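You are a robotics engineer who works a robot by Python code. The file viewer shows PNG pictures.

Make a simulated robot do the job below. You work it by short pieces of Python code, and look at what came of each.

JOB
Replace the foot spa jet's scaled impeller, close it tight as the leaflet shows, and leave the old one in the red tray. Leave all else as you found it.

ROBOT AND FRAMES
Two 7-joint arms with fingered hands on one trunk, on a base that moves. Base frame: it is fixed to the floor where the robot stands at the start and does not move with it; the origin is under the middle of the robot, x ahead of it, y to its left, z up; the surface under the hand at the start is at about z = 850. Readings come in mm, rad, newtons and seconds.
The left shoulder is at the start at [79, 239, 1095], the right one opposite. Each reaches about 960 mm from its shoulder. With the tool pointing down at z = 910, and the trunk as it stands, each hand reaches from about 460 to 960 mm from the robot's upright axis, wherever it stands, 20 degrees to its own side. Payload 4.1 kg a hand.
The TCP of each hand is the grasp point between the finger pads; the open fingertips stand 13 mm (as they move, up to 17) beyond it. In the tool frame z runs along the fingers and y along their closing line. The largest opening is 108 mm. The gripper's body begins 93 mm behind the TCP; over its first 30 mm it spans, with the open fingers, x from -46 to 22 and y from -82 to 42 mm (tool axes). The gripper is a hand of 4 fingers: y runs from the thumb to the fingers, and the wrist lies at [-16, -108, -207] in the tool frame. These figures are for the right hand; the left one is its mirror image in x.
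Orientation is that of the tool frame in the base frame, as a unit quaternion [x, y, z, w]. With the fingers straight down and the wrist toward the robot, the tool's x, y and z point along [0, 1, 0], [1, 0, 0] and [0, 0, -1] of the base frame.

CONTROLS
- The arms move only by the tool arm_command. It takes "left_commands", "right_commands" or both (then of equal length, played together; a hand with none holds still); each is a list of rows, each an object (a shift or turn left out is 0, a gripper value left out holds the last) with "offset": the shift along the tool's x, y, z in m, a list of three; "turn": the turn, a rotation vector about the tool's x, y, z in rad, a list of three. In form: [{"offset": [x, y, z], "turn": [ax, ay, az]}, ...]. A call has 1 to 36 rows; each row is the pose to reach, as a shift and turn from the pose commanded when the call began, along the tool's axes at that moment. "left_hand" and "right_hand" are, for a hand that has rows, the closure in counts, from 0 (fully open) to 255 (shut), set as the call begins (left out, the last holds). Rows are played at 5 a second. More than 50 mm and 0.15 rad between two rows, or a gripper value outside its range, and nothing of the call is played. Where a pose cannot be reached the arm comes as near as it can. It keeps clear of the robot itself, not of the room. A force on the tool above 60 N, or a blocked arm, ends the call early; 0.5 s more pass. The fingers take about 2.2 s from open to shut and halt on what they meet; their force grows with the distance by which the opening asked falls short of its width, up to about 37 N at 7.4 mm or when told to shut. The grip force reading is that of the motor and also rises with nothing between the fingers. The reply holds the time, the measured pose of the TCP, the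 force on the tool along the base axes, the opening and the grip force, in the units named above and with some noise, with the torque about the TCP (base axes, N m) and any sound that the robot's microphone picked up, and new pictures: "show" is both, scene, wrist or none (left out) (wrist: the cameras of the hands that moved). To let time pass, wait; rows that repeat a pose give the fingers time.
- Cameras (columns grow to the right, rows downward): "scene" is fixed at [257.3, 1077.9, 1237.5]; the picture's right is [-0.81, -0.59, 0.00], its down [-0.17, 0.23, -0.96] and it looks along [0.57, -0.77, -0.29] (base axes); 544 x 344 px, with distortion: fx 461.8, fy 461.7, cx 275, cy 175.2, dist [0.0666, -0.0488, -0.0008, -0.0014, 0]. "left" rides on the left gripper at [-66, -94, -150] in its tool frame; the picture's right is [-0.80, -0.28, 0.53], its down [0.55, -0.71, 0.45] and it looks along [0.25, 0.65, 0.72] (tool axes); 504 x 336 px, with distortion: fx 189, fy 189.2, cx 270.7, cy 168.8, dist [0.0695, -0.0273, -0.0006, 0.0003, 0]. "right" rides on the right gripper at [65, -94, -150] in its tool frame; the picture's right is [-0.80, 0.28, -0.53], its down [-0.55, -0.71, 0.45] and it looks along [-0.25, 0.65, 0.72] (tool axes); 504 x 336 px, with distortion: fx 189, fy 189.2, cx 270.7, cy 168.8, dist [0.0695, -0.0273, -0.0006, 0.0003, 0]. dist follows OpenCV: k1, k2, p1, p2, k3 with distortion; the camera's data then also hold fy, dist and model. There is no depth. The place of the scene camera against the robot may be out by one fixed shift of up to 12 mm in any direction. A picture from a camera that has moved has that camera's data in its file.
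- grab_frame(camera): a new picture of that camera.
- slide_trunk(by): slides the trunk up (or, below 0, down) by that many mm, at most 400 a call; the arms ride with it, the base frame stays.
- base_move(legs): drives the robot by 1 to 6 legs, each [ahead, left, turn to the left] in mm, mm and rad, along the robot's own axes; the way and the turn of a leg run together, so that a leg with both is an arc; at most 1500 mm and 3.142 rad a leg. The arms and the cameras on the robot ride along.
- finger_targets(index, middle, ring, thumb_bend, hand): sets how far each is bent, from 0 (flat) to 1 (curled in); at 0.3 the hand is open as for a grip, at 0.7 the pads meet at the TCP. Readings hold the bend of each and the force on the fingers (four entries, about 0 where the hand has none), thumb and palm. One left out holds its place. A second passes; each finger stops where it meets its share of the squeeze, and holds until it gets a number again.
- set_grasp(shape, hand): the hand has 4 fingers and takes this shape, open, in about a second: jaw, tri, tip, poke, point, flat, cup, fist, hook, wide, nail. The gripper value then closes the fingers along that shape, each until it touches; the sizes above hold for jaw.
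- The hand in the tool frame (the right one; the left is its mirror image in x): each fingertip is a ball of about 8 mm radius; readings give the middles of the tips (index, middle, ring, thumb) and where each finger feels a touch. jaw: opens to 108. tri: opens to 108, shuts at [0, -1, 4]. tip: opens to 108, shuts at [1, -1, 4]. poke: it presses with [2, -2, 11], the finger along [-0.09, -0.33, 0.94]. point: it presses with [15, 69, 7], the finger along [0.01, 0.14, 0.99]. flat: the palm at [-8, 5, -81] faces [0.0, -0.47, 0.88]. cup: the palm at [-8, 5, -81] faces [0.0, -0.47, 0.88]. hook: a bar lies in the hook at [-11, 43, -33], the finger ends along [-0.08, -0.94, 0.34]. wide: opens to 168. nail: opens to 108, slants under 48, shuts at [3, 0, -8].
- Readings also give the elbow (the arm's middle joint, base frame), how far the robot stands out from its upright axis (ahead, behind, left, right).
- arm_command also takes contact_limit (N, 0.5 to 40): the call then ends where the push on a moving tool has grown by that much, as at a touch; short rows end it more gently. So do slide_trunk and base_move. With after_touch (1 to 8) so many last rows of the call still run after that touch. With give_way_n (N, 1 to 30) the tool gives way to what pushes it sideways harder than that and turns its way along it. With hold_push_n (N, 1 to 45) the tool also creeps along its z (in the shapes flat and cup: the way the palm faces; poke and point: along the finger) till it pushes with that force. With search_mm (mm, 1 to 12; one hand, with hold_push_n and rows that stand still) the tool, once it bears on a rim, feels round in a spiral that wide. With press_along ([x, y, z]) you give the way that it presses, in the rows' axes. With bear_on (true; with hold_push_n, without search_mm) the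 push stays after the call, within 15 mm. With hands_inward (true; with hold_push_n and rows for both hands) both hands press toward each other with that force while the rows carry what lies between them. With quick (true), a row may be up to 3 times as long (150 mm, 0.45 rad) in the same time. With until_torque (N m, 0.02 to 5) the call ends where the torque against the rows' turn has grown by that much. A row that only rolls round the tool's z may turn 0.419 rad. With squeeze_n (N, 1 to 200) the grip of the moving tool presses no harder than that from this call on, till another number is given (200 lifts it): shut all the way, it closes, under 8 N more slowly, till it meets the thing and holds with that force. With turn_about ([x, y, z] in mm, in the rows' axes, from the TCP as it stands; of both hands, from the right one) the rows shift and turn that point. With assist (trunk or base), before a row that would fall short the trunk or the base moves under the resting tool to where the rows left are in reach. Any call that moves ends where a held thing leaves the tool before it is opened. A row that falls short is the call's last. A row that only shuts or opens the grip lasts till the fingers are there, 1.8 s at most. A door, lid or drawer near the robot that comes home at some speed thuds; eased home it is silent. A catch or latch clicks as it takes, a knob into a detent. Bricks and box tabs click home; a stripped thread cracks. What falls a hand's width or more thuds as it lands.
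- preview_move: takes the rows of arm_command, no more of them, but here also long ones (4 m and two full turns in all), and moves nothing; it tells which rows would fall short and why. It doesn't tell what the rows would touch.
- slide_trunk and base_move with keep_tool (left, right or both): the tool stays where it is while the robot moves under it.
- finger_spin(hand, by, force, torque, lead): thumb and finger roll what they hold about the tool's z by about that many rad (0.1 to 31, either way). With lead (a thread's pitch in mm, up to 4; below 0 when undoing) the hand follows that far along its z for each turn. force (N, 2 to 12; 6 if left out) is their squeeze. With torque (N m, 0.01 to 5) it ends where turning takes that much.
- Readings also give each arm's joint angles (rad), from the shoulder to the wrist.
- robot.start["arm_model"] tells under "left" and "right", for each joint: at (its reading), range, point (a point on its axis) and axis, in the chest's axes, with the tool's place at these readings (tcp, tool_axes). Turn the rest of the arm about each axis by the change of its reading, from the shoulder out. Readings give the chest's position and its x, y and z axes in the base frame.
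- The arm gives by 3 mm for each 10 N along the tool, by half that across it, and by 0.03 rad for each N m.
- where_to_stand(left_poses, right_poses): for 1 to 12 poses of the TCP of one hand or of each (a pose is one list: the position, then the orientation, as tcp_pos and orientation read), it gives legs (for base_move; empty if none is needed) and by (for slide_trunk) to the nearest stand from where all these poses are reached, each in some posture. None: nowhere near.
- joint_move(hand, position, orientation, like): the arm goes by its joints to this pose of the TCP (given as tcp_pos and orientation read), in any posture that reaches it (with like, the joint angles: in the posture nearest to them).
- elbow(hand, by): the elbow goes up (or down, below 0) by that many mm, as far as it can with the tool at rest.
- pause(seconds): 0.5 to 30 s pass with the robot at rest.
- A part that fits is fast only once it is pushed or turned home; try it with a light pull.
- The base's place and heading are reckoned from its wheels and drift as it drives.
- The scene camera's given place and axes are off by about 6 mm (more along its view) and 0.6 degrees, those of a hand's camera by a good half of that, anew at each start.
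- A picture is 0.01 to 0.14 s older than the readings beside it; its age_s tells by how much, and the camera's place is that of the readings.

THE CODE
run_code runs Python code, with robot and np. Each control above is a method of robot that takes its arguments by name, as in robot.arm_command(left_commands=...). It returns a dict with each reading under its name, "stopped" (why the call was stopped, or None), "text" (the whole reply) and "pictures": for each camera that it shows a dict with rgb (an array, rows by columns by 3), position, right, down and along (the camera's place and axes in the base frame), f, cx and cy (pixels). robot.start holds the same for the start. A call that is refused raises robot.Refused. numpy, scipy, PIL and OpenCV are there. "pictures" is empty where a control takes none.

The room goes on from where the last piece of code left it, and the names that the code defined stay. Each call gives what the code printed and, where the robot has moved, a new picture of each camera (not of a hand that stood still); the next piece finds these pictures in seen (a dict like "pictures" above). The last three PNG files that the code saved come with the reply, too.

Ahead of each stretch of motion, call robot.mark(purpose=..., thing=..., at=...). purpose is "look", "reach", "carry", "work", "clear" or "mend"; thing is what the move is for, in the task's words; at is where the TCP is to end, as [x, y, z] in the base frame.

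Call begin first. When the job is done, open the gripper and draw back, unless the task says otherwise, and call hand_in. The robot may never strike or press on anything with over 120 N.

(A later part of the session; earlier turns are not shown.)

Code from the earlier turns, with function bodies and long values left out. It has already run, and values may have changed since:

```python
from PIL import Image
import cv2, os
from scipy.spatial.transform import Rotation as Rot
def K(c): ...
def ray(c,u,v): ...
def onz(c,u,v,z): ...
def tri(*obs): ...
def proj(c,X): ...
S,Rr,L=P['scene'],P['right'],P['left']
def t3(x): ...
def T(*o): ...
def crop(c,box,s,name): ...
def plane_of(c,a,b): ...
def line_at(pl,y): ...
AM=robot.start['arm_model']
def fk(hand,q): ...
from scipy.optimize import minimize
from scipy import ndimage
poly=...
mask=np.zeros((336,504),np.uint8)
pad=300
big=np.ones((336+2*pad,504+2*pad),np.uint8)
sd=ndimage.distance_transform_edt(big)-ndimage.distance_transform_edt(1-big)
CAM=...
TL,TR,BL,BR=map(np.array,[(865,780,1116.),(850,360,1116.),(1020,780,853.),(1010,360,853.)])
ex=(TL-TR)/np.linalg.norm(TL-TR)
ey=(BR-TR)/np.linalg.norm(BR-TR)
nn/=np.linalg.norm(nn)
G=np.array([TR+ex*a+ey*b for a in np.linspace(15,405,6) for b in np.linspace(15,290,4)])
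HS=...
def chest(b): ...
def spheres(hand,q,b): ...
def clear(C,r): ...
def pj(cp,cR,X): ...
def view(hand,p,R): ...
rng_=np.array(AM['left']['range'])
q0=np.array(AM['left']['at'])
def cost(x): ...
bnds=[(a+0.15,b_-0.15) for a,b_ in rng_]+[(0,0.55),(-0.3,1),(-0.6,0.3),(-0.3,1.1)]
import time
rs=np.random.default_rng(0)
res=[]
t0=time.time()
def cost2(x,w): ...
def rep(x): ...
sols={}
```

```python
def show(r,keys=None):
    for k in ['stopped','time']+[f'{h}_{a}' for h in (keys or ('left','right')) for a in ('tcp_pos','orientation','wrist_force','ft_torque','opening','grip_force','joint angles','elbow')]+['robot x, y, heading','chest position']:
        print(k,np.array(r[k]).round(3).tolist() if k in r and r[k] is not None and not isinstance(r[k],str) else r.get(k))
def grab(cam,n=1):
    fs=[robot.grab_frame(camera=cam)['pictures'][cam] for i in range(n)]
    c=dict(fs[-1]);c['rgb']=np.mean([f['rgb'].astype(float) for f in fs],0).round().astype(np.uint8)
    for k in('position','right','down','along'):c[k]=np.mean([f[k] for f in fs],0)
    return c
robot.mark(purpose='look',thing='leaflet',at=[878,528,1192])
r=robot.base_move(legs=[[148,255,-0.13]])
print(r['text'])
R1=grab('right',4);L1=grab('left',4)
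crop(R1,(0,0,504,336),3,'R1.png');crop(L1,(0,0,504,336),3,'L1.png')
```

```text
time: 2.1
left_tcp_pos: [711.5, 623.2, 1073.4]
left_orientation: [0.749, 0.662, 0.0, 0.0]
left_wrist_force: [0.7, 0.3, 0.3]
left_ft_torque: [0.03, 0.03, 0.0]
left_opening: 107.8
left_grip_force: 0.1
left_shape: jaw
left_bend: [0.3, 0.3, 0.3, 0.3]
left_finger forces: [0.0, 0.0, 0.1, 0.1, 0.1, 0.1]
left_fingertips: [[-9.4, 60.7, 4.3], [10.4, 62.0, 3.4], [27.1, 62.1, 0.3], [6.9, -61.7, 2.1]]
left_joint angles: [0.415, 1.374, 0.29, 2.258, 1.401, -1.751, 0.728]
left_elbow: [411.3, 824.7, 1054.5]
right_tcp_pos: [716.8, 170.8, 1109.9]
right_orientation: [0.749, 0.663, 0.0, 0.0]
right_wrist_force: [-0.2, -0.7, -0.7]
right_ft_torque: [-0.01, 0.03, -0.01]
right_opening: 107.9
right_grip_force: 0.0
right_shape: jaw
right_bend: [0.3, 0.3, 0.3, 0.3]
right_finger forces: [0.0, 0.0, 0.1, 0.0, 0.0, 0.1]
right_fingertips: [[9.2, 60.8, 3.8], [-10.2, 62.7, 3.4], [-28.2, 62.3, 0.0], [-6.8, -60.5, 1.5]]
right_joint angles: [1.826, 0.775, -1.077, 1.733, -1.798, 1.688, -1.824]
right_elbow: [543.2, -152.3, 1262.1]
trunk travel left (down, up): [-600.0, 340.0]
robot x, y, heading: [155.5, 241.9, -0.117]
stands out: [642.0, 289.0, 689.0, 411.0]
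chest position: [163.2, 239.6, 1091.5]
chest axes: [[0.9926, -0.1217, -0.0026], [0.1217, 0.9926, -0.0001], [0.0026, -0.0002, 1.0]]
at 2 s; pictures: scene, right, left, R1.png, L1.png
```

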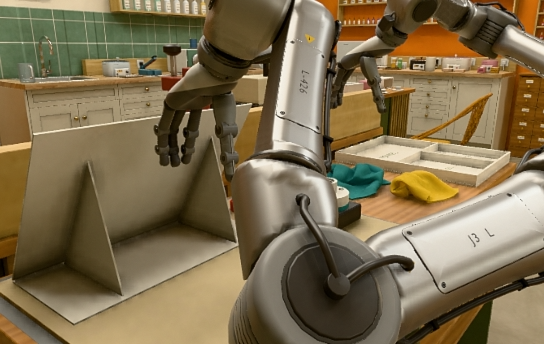

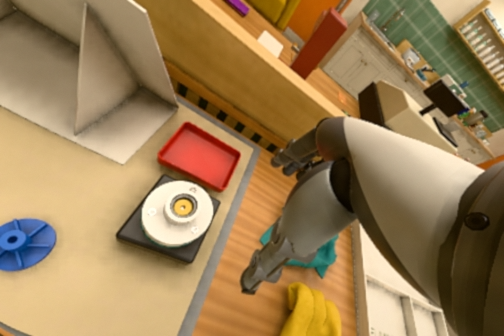

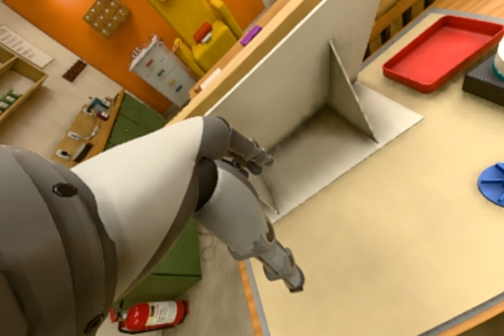

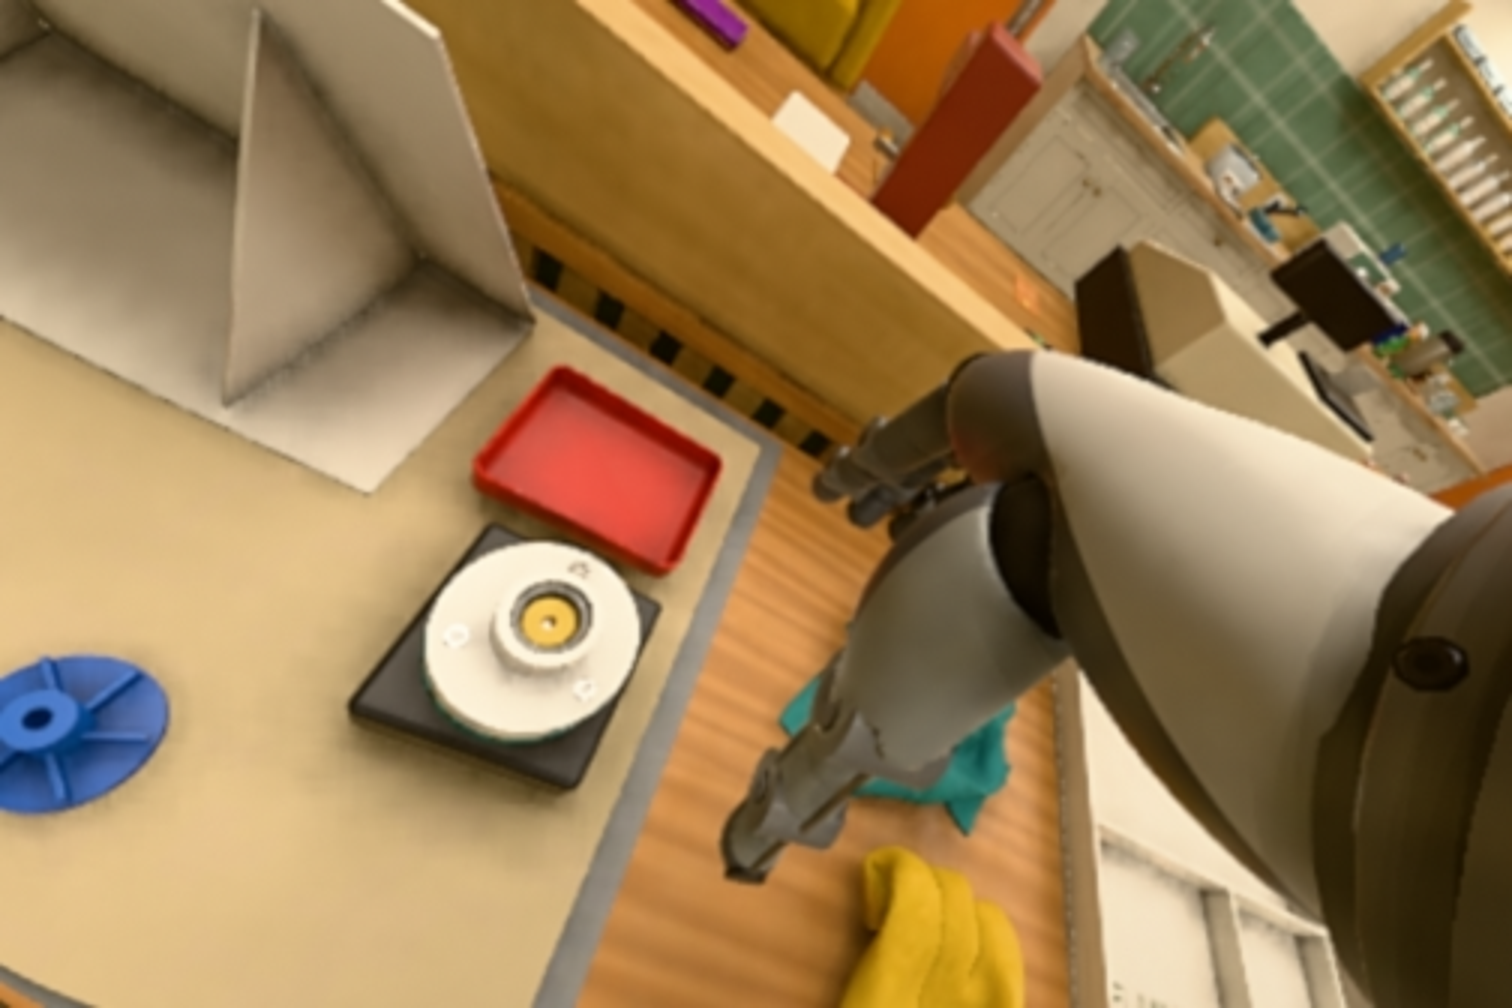

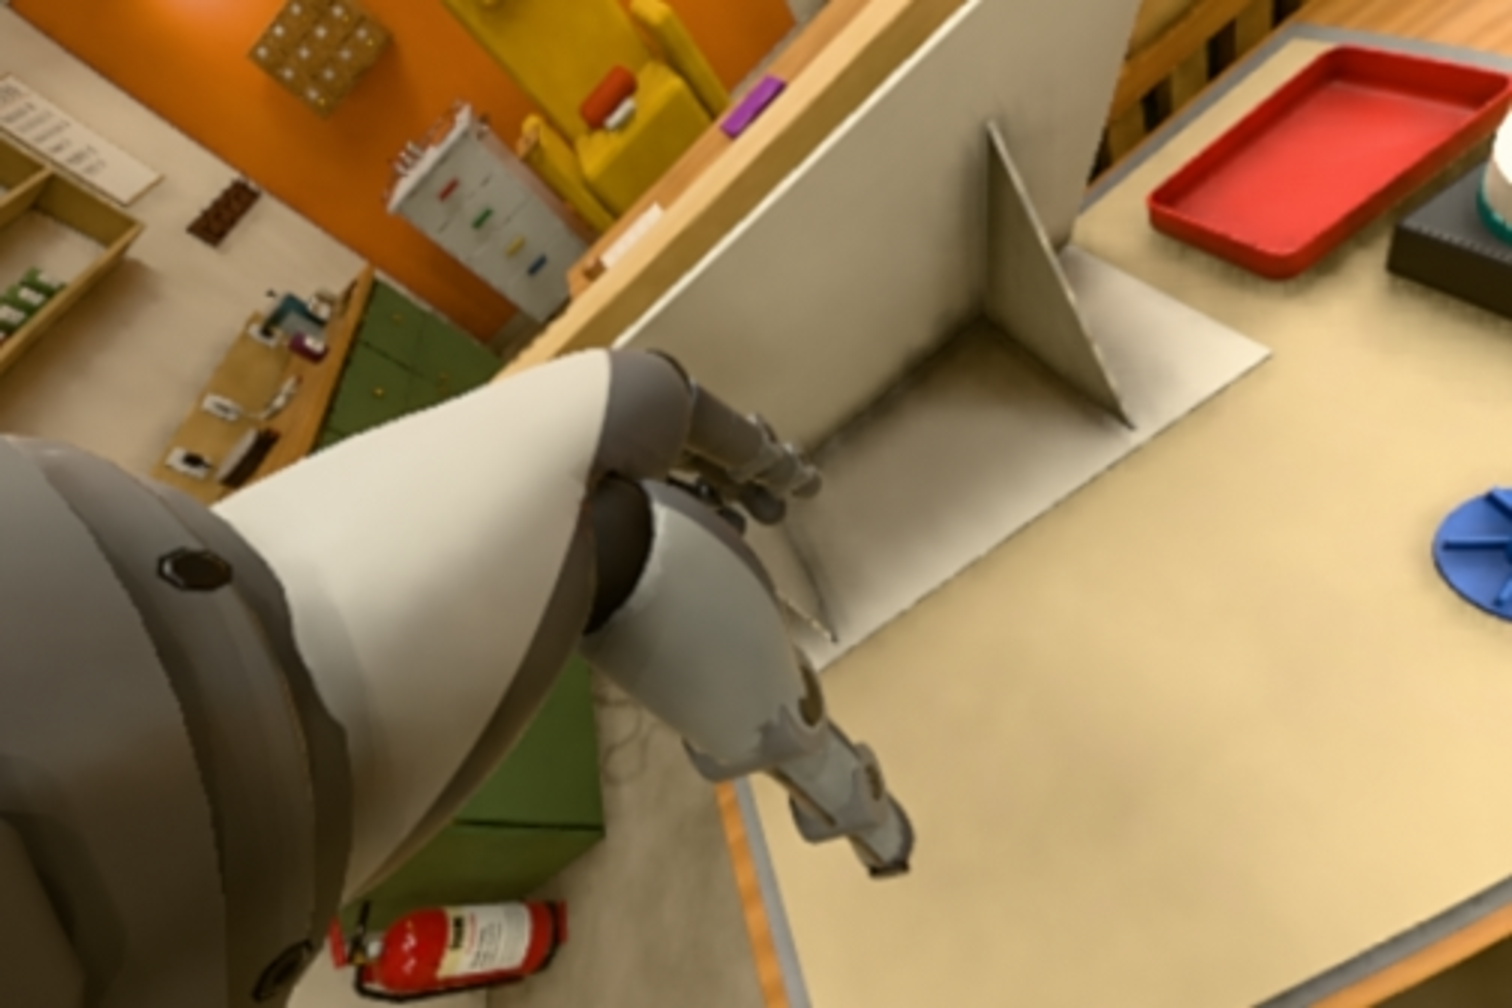

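```python
print('stand corner near right',T((R1,368,492),(L1,1272,354)),T((R1,368,492),(Rr,340,203)),T((L1,1272,354),(L,922,360)))
print('top right',T((R1,437,32),(L,729,43)),T((R1,437,32),(S,755,311)))
print('far right bottom',T((R1,534,321),(Rr,513,133)),T((R1,534,321),(L1,1075,243)))
print('blue',T((R1,38,717),(Rr,50,232)),T((R1,38,717),(L,962,479)))
print('pin',T((R1,549,623),(Rr,455,267)),T((R1,549,623),(L,1074,212)),T((Rr,455,267),(L,1074,212)))
for uv in[(620,342),(975,0)]:
    o,d=ray(L1,t3(uv[0]),t3(uv[1]));print('top edge',onz(L1,t3(uv[0]),t3(uv[1]),1116))
pl=[plane_of(S,(0,443),(1100,283)),plane_of(R1,(570,0),(975,350))]
print('partition top',[line_at(pl,y) for y in (0,400,800)])
pl=[plane_of(L1,(520,362),(862,0)),plane_of(R1,(570,0),(975,350))]
print('partition top',[line_at(pl,y) for y in (0,400,800)])
crop(R1,(105,165,235,275),9,'c1.png')
```

```text
stand corner near right (array([805.29, 362.81, 863.89]), [1.9, 1.9]) (array([811.12, 364.24, 857.61]), [1.2, 1.2]) (array([804.48, 361.65, 862.23]), [0.5, 0.5])
top right (array([ 849.05,  360.69, 1122.2 ]), [2.2, 2.2]) (array([ 846.27,  360.4 , 1117.12]), [7.7, 7.7])
far right bottom (array([1005.21,  356.25,  859.7 ]), [1.5, 1.5]) (array([989.73, 353.42, 868.57]), [4.2, 4.2])
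blue (array([654.28, 391.04, 890.15]), [1.3, 1.3]) (array([652.67, 390.7 , 889.43]), [1.6, 1.6])
pin (array([744.28, 238.09, 946.65]), [1.3, 1.3]) (array([743.32, 238.07, 944.92]), [1.0, 1.0]) (array([744.64, 237.25, 945.3 ]), [1.6, 1.6])
top edge [ 871.18  634.87 1116.  ]
top edge [ 862.36  439.32 1116.  ]
partition top [array([1066.24, 1037.53]), array([1101.85, 1042.38]), array([1137.47, 1047.23])]
partition top [array([ 772.85, 1178.95]), array([ 939.61, 1120.58]), array([1106.37, 1062.22])]
at 2 s; pictures: c1.png
```

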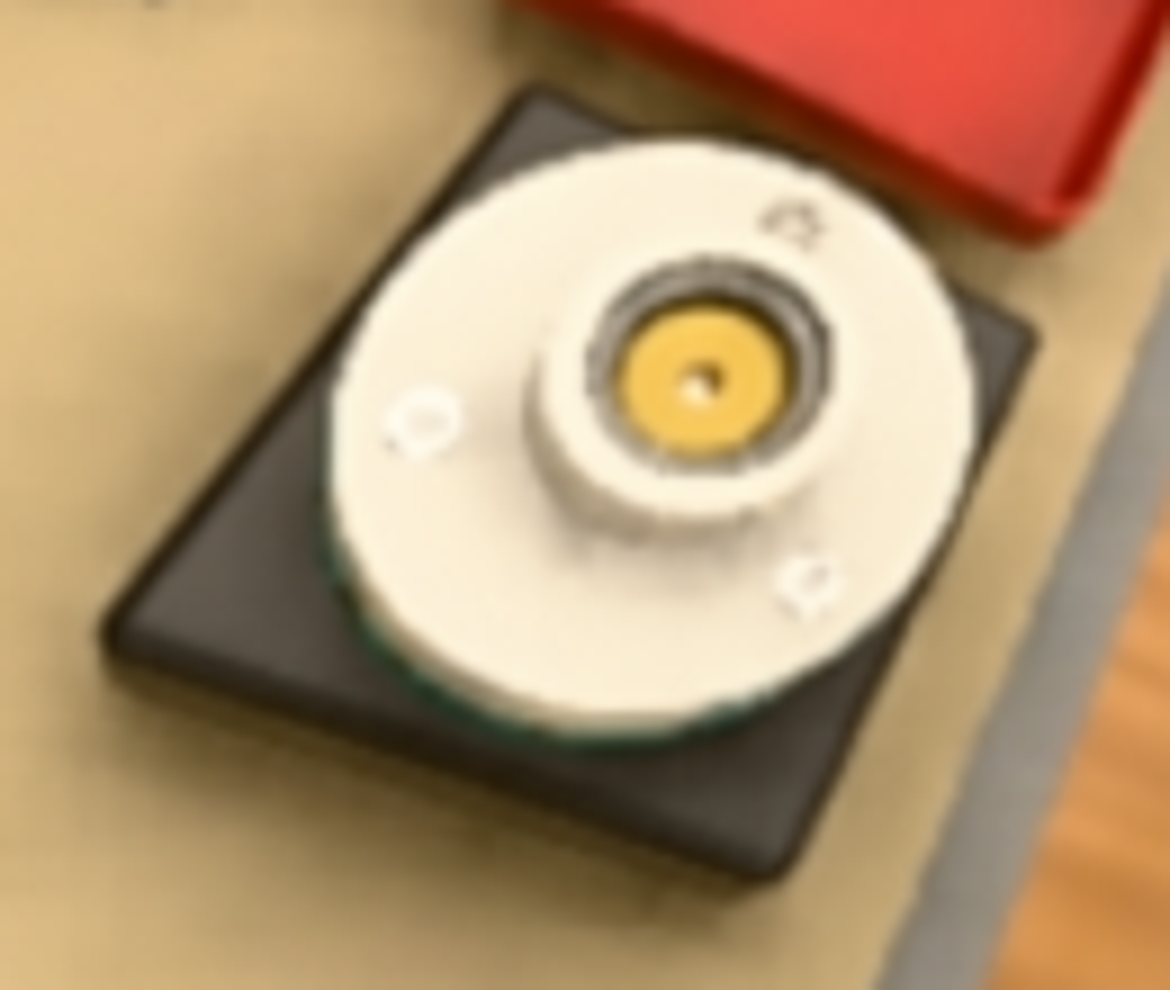

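```python
TL,TR,BL,BR=map(np.array,[(870,780,1122.),(849,360,1122.),(1026,778,860.),(1005,357,860.)])
ex=(TL-TR)/np.linalg.norm(TL-TR);ey=(BR-TR)/np.linalg.norm(BR-TR);nn=np.cross(ey,ex);nn/=np.linalg.norm(nn)
G=np.array([TR+ex*a+ey*b for a in np.linspace(15,405,6) for b in np.linspace(15,290,4)])
r=robot.slide_trunk(by=320);show(r)
bn=list(bnds);bn[2]=(-2.1,1);bn[5]=(-1.88,-0.5);bn[7]=(156/300,)*2;bn[9]=(-.121,-.121);bn[8]=(239/300,)*2;bn[10]=(320/300,)*2
o=minimize(cost2,np.array([1.66,0.74,-2.0,0.8,2.3,-1.88,2.4,156/300,239/300,-.121,320/300]),args=(0,),bounds=bn,method='L-BFGS-B');rep(o.x)
xl=o.x;bl=np.array([156,239,-.121,320]);pT,RT,_,_,_=spheres('left',xl[:7],bl)
def pose(r,h): return np.array(r[h+'_tcp_pos'],float),Rot.from_quat(r[h+'_orientation']).as_matrix()
def rows_from(p0,R0,poses):
    return [dict(offset=(R0.T@(p-p0)/1000).tolist(),turn=Rot.from_matrix(R0.T@R).as_rotvec().tolist()) for p,R in poses]
def ease(n): s=np.arange(1,n+1)/n; return 0.5*s+0.5*(3*s**2-2*s**3)
p0,R0=pose(r,'left')
rv=Rot.from_matrix(R0.T@RT).as_rotvec();print(np.linalg.norm(rv))
n=22;ps=[]
for s in ease(n):
    p=p0+(pT-p0)*s;p[2]=p0[2]+(pT[2]-p0[2])*s**2
    ps.append((p,R0@Rot.from_rotvec(rv*s).as_matrix()))
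rows=rows_from(p0,R0,ps)
print(robot.preview_move(left_commands=rows)['text'])
print([np.round(clear(HS[:,:3]@R.T+p,HS[:,3])[0]) for p,R in ps])
```

```text
stopped None
time 6.5
left_tcp_pos [714.0, 625.6, 1392.2]
left_orientation [0.749, 0.663, -0.001, -0.001]
left_wrist_force [0.9, 0.1, 0.4]
left_ft_torque [-0.02, -0.01, 0.01]
left_opening 107.8
left_grip_force 0.1
left_joint angles [0.421, 1.377, 0.288, 2.253, 1.407, -1.752, 0.728]
left_elbow [411.1, 823.2, 1371.6]
right_tcp_pos [718.8, 173.1, 1426.6]
right_orientation [0.749, 0.663, -0.001, 0.0]
right_wrist_force [0.7, 0.2, -0.6]
right_ft_torque [0.02, -0.01, -0.01]
right_opening 107.9
right_grip_force 0.0
right_joint angles [1.829, 0.773, -1.075, 1.73, -1.798, 1.691, -1.826]
right_elbow [544.2, -152.3, 1579.6]
robot x, y, heading [155.4, 241.8, -0.117]
chest position [166.4, 241.7, 1410.5]
[ 1.65  0.76 -2.01  0.81  2.31 -1.88  2.41] [156.   239.    -0.12 320.  ] tcp [ 870.9   529.79 1196.19] cam [1014.86  558.63 1315.1 ] sv 0.48 0.64 occ 0 [ 49. 185.] z [-0.24 -0.43 -0.87] y [-0.64  0.74 -0.19] elbow [ 646.88  548.91 1492.27]
2.383144733230297
every row is in reach
left fingertips at the last pose, as now bent (base frame): [[836.0, 577.0, 1179.0], [821.0, 568.0, 1188.0], [809.0, 560.0, 1199.0], [903.0, 479.0, 1212.0]]
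[np.float64(268.0), np.float64(264.0), np.float64(260.0), np.float64(255.0), np.float64(250.0), np.float64(243.0), np.float64(235.0), np.float64(226.0), np.float64(216.0), np.float64(205.0), np.float64(193.0), np.float64(180.0), np.float64(167.0), np.float64(152.0), np.float64(138.0), np.float64(123.0), np.float64(109.0), np.float64(95.0), np.float64(81.0), np.float64(69.0), np.float64(58.0), np.float64(49.0)]
at 7 s; pictures: scene, right, left
```

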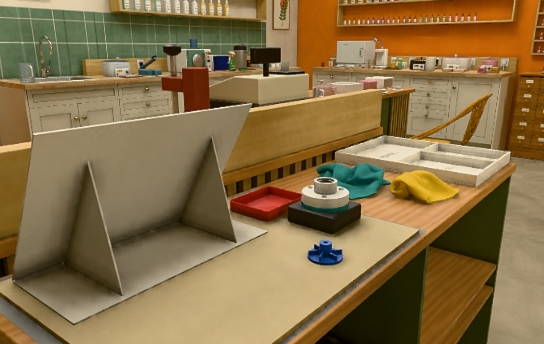

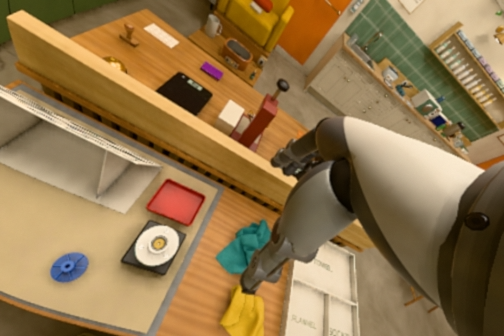

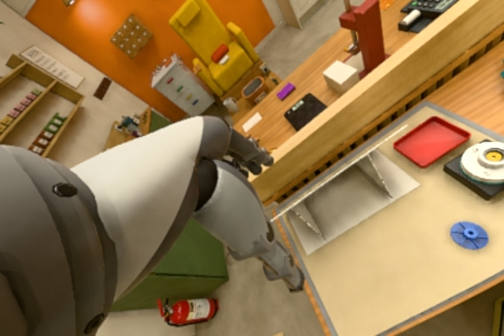

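```python
R2=seen['right'];L2=seen['left'];S0=grab('scene',6)
robot.mark(purpose='look',thing='leaflet',at=pT.round().tolist())
r=robot.arm_command(left_commands=rows);show(r,['left'])
L3=grab('left',10)
crop(L3,(0,0,504,336),3,'L3.png')
def rect(c,o,ex_,ey_,w,h,s,name,m=20):
    a,b=np.meshgrid(np.arange(-m,w+m,1/s),np.arange(-m,h+m,1/s))
    X=o+a[...,None]*ex_+b[...,None]*ey_
    uv=proj(c,X.reshape(-1,3)).reshape(*a.shape,2).astype(np.float32)
    im=cv2.remap(c['rgb'],uv[...,0],uv[...,1],cv2.INTER_LANCZOS4)
    Image.fromarray(im).save(name);return im
im=rect(L3,TR,ex,ey,420,305,3.2,'leaf.png')
```

```text
stopped None
time 12.2
left_tcp_pos [869.6, 528.0, 1199.5]
left_orientation [-0.314, 0.915, -0.171, -0.188]
left_wrist_force [-0.3, 0.5, -0.4]
left_ft_torque [0.0, -0.03, 0.01]
left_opening 107.8
left_grip_force 0.0
left_joint angles [1.599, 0.85, -1.784, 0.946, 2.155, -1.916, 2.532]
left_elbow [637.4, 581.3, 1490.8]
robot x, y, heading [155.4, 241.8, -0.117]
chest position [166.7, 241.0, 1415.1]
at 12 s; pictures: scene, left, L3.png, leaf.png
```

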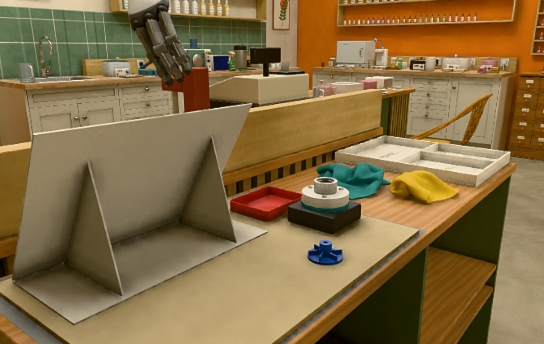

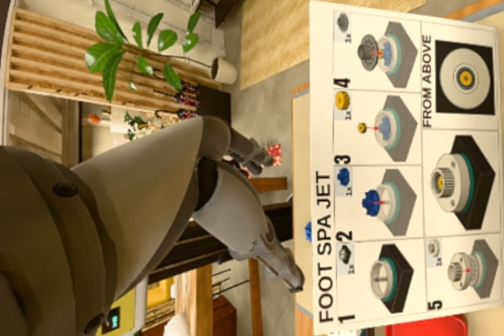

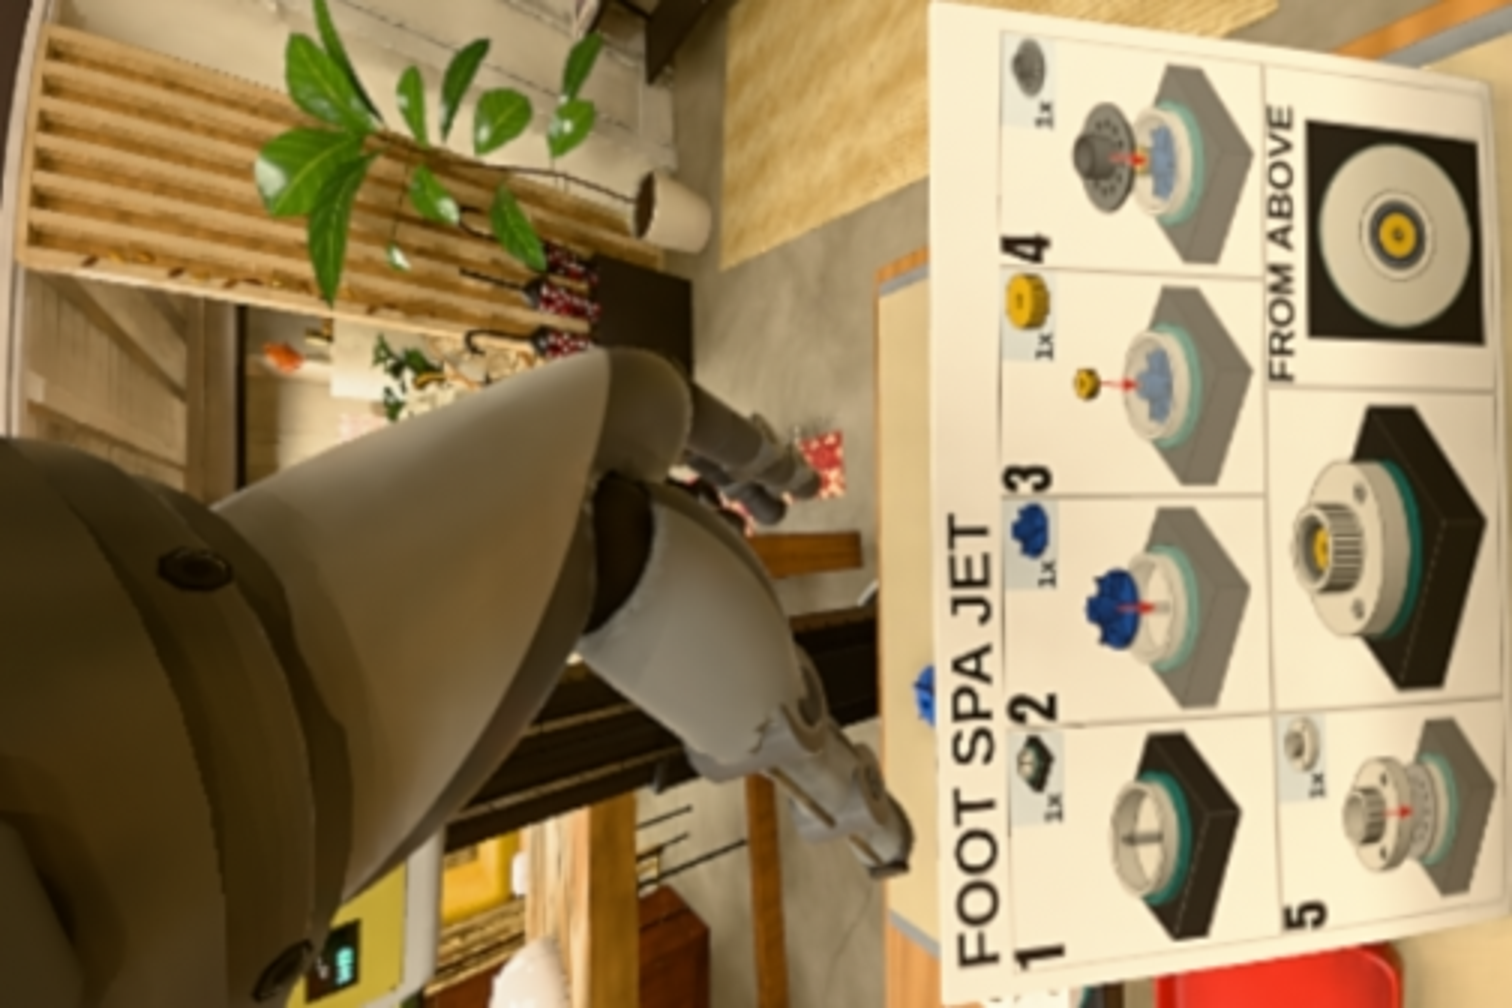

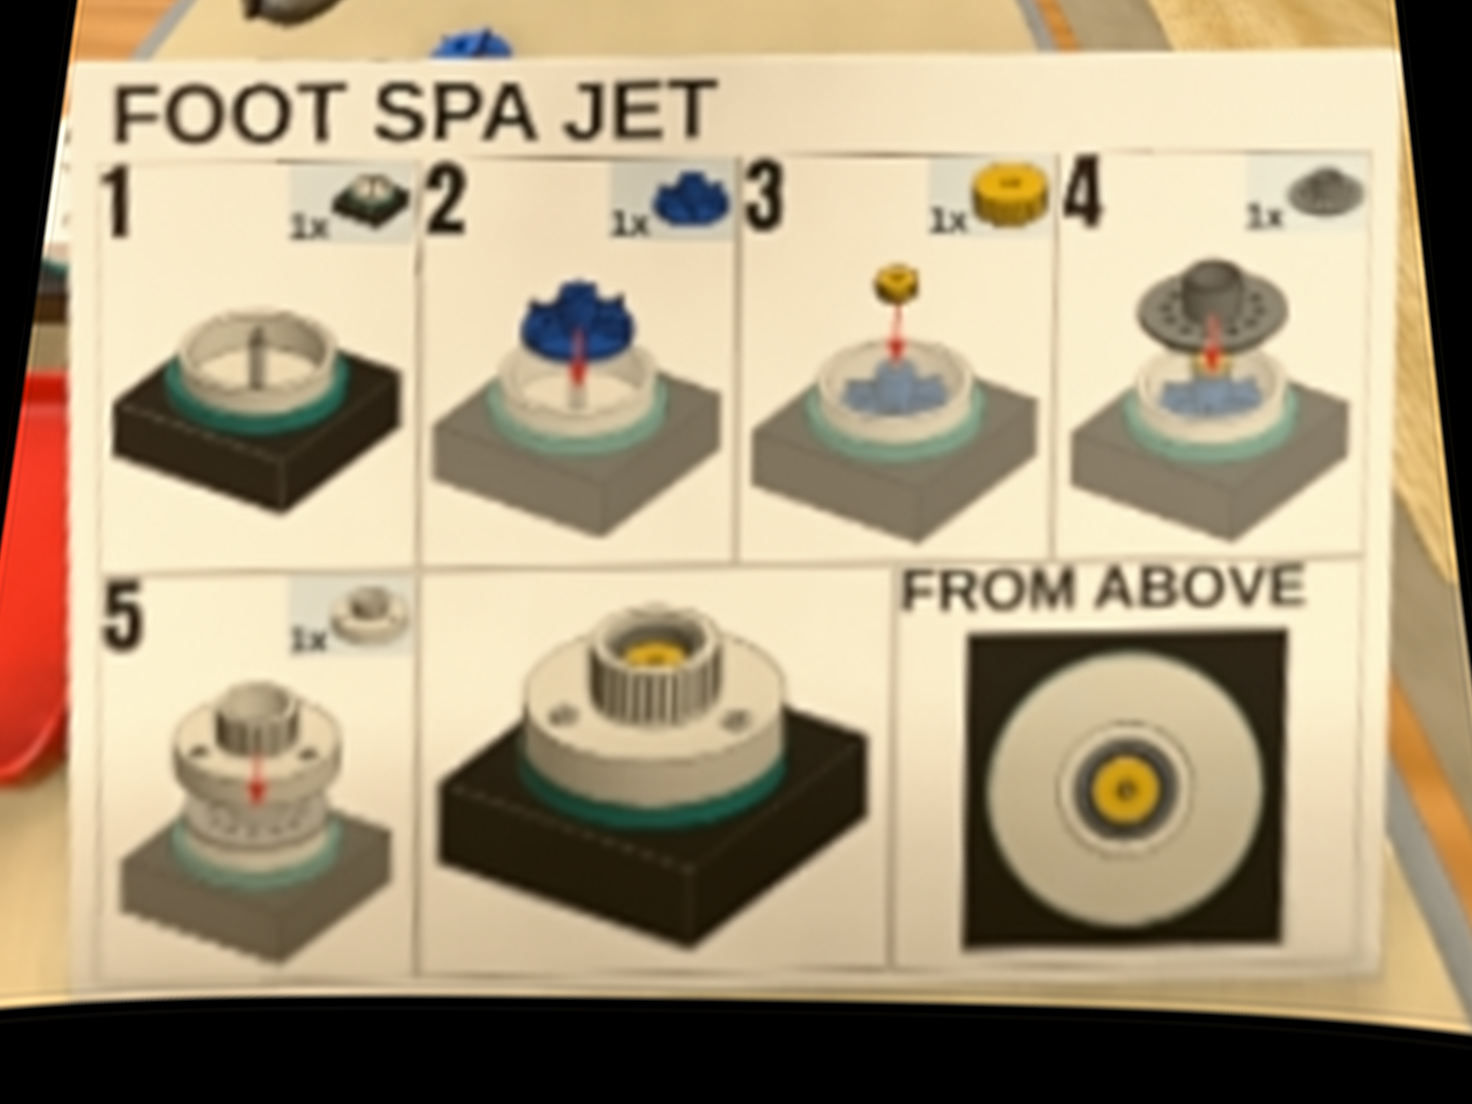

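```python
fs=[robot.grab_frame(camera='left')['pictures']['left']['rgb'].astype(np.float32) for i in range(30)]
A=np.mean(fs,0)
def sharp(A,sig=0.8,it=12):
    A=A.astype(np.float32)+1;E=A.copy()
    for i in range(it):
        E*=cv2.GaussianBlur(A/(cv2.GaussianBlur(E,(0,0),sig)+1e-3),(0,0),sig)
    return np.clip(E-1,0,255).astype(np.uint8)
L3s=dict(L3);L3s['rgb']=sharp(A,0.8,15)
rect(L3s,TR+ex*5+ey*25,ex,ey,205,135,7.5,'lf1.png',m=0)
rect(L3s,TR+ex*205+ey*25,ex,ey,205,135,7.5,'lf2.png',m=0)
rect(L3s,TR+ex*5+ey*155,ex,ey,400,135,4.5,'lf3.png',m=0);
```

```text
at 12 s; pictures: lf1.png, lf2.png, lf3.png
```

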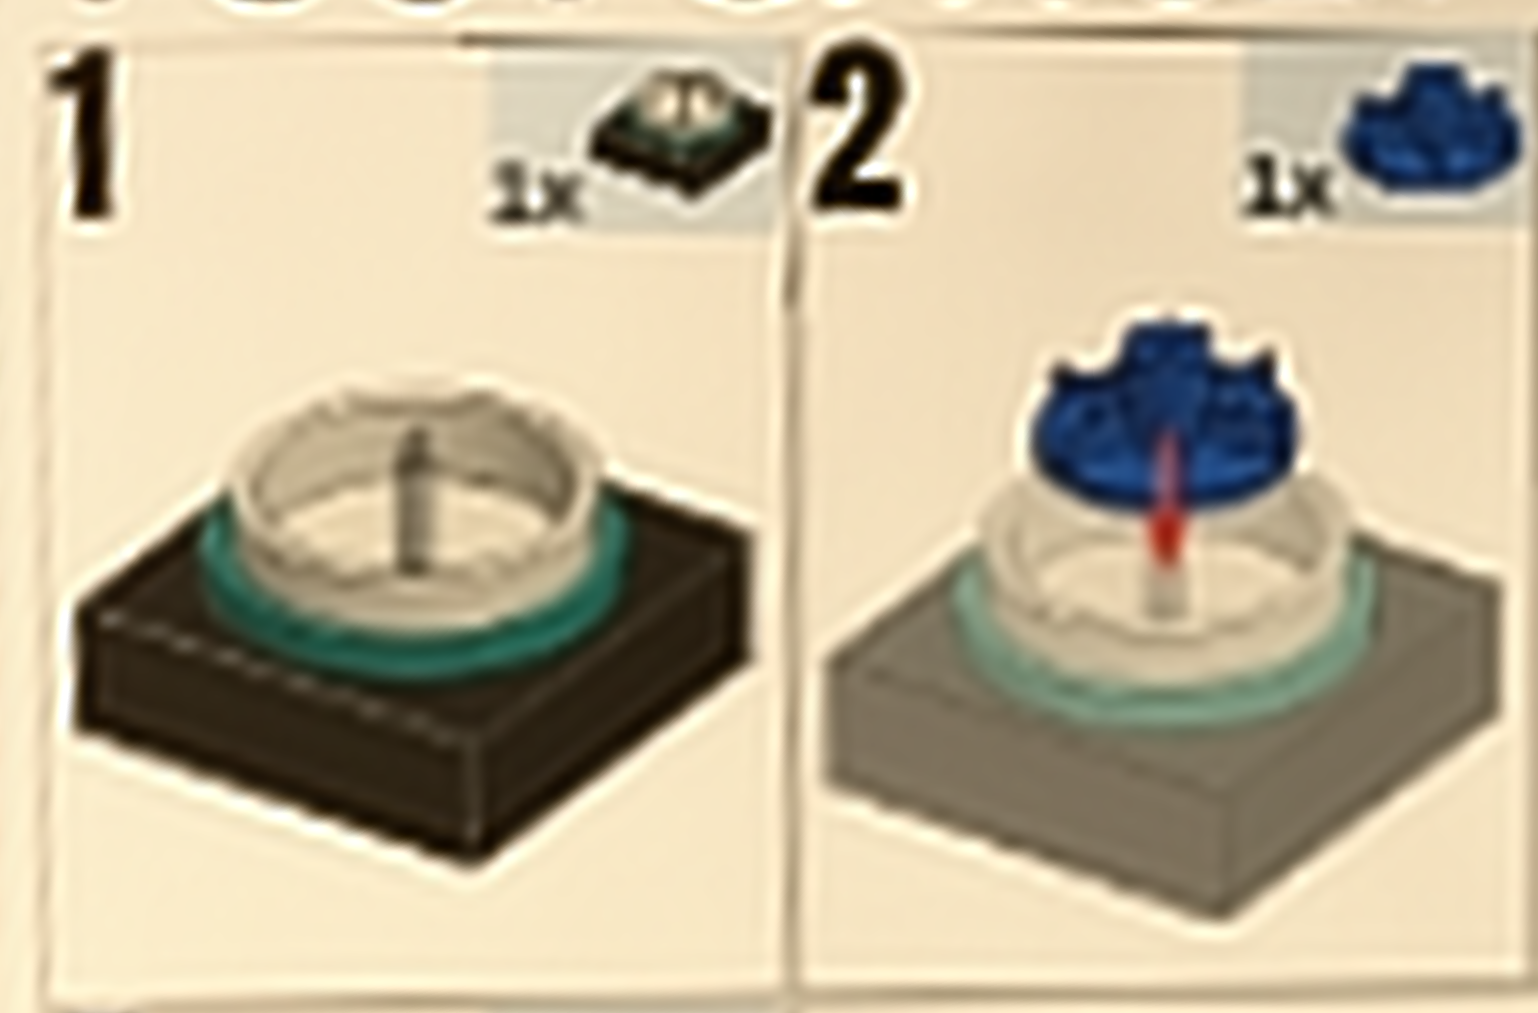

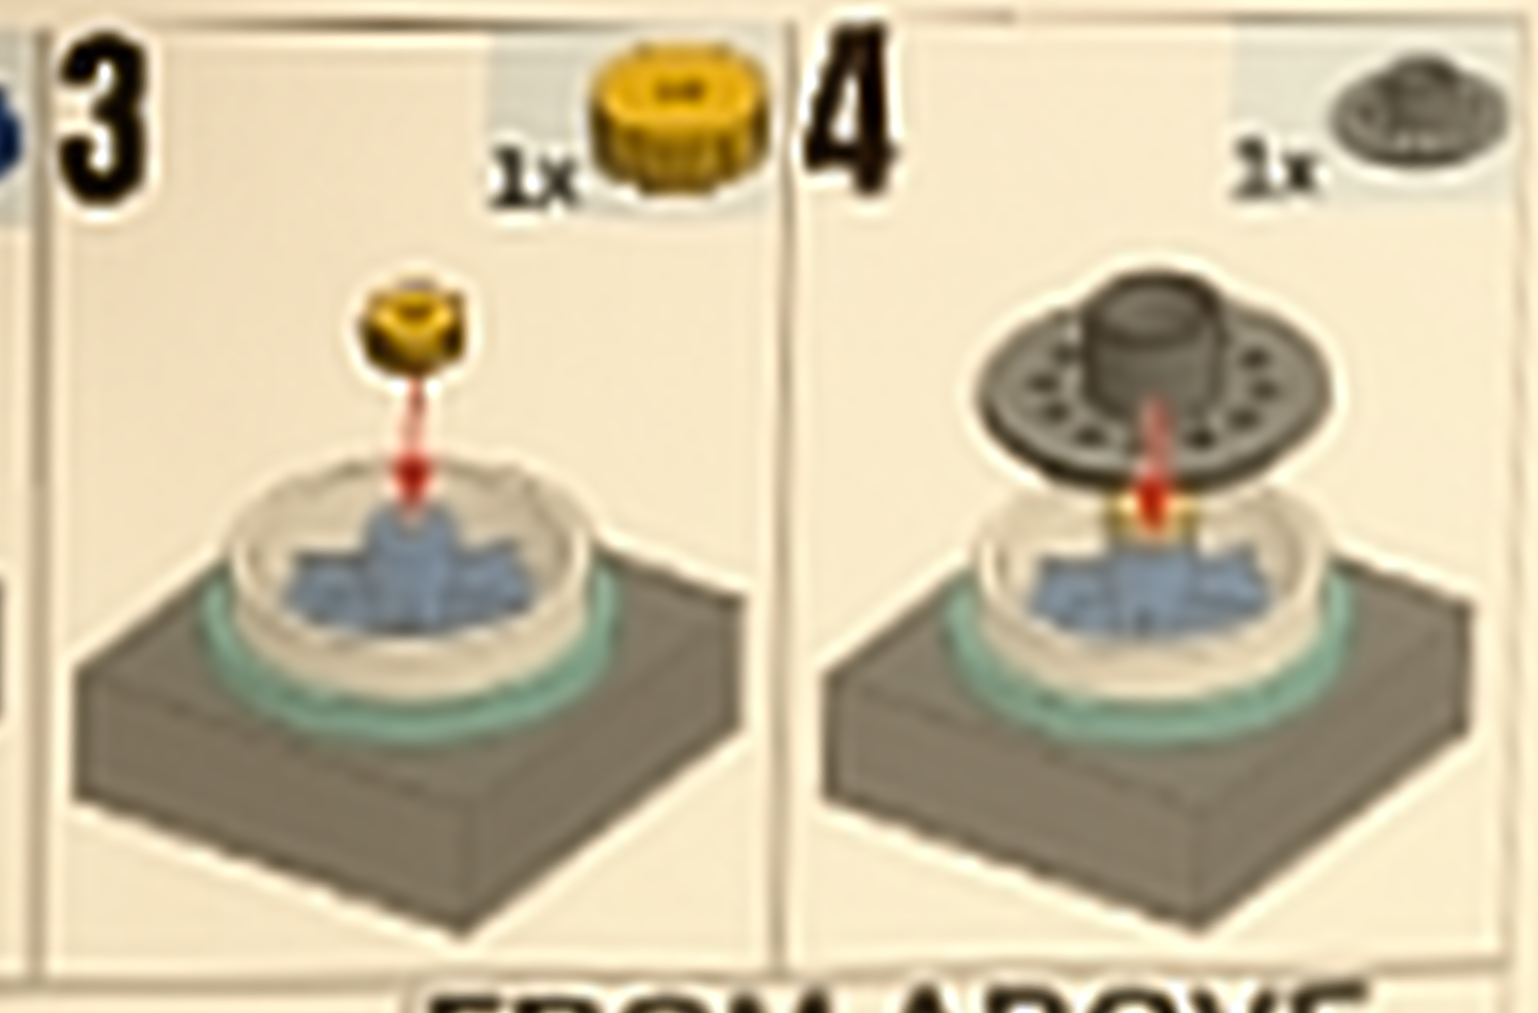

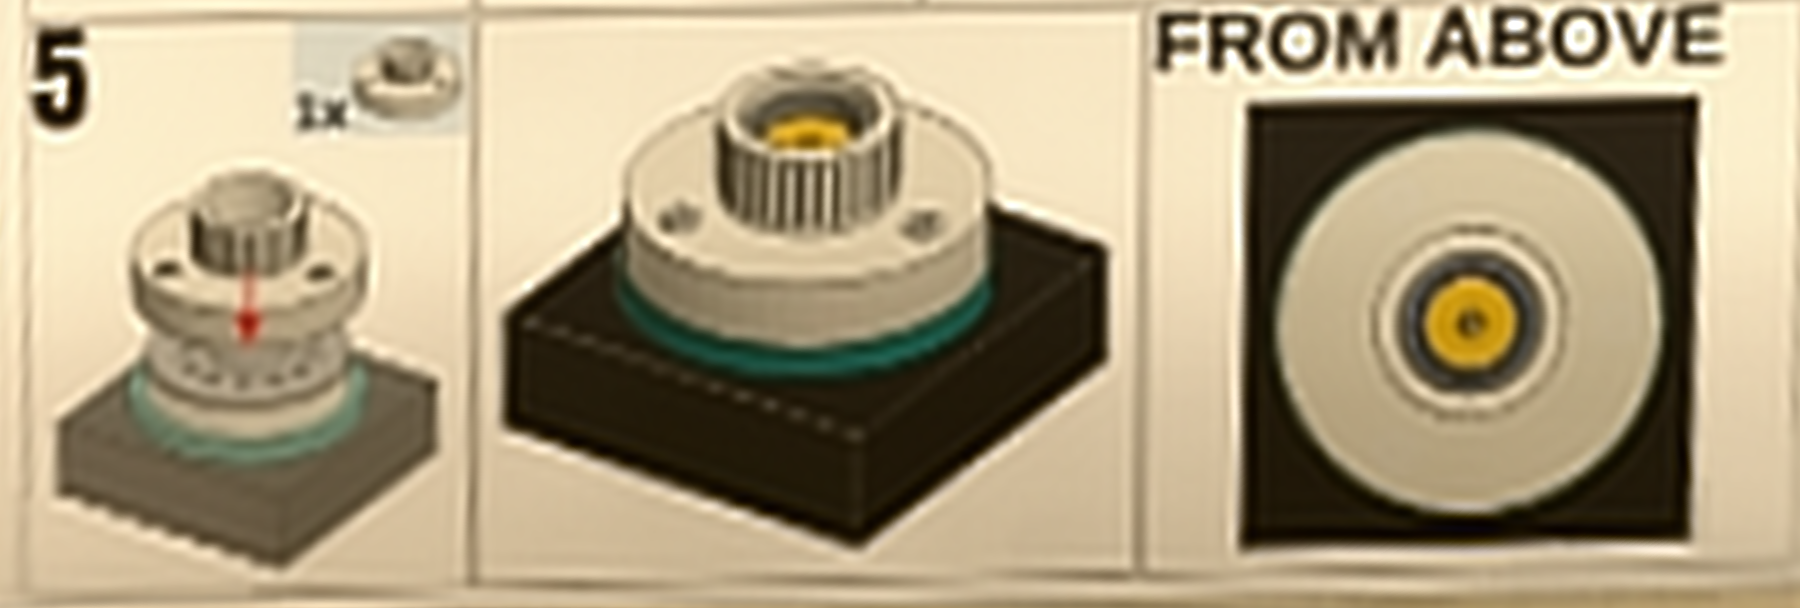

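```python
from PIL import ImageDraw
def top(c,z,x0,x1,y0,y1,s,name,grid=50):
    xs=np.arange(x1,x0,-1/s);ys=np.arange(y1,y0,-1/s);Y,X=np.meshgrid(ys,xs)
    uv=proj(c,np.stack([X,Y,np.full_like(X,z)],-1).reshape(-1,3)).reshape(*X.shape,2).astype(np.float32)
    im=Image.fromarray(cv2.remap(c['rgb'],uv[...,0],uv[...,1],cv2.INTER_CUBIC));d=ImageDraw.Draw(im)
    if grid:
        for x in np.arange(np.ceil(x0/grid)*grid,x1,grid): d.line([(0,(x1-x)*s),(im.width,(x1-x)*s)],fill=(0,200,255));d.text((2,(x1-x)*s),str(int(x)),fill=(255,0,0))
        for y in np.arange(np.ceil(y0/grid)*grid,y1,grid): d.line([((y1-y)*s,0),((y1-y)*s,im.height)],fill=(0,200,255));d.text(((y1-y)*s+2,2),str(int(y)),fill=(255,0,0))
    if name: im.save(name)
    return im
R2=grab('right',8)
top(R2,858,520,1060,-100,650,1.8,'top.png')
def circ(x,y,z,r,n=72,a0=0,a1=2*np.pi):
    a=np.linspace(a0,a1,n);return np.stack([x+r*np.cos(a),y+r*np.sin(a),np.full(n,z)],1)
def overlay(c,box,s,curves,name=None,pts=()):
    im=Image.fromarray(c['rgb']).crop(box);im=im.resize((im.width*s,im.height*s),Image.BICUBIC);d=ImageDraw.Draw(im)
    f=lambda X:(proj(c,X)+0.5-np.array(box[:2]))*s
    for X in curves:
        for u,v in f(X): d.ellipse([u-1,v-1,u+1,v+1],fill=(255,0,255))
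    for X in pts:
        u,v=f(X)[0];d.line([u-8,v,u+8,v],fill=(0,255,0));d.line([u,v-8,u,v+8],fill=(0,255,0))
    if name: im.save(name)
    return im
def around(c,X,w,h=None):
    u,v=proj(c,X)[0];h=h or w;return (int(u-w/2),int(v-h/2),int(u-w/2)+w,int(v-h/2)+h)
def montage(ims,name):
    W=sum(i.width for i in ims);H=max(i.height for i in ims);m=Image.new('RGB',(W,H));x=0
    for i in ims:m.paste(i,(x,0));x+=i.width
    m.save(name)
J=(744,238)
cv=[circ(*J,954,24),circ(*J,929,47),circ(*J,946,11.5),circ(*J,906,47)]
montage([overlay(c,around(c,[*J,925],100),6,cv) for c in (Rr,R1,L)],'m1.png')
crop(S0,(275,165,375,275),10,'c1.png')
```

```text
at 12 s; pictures: top.png, m1.png, c1.png
```

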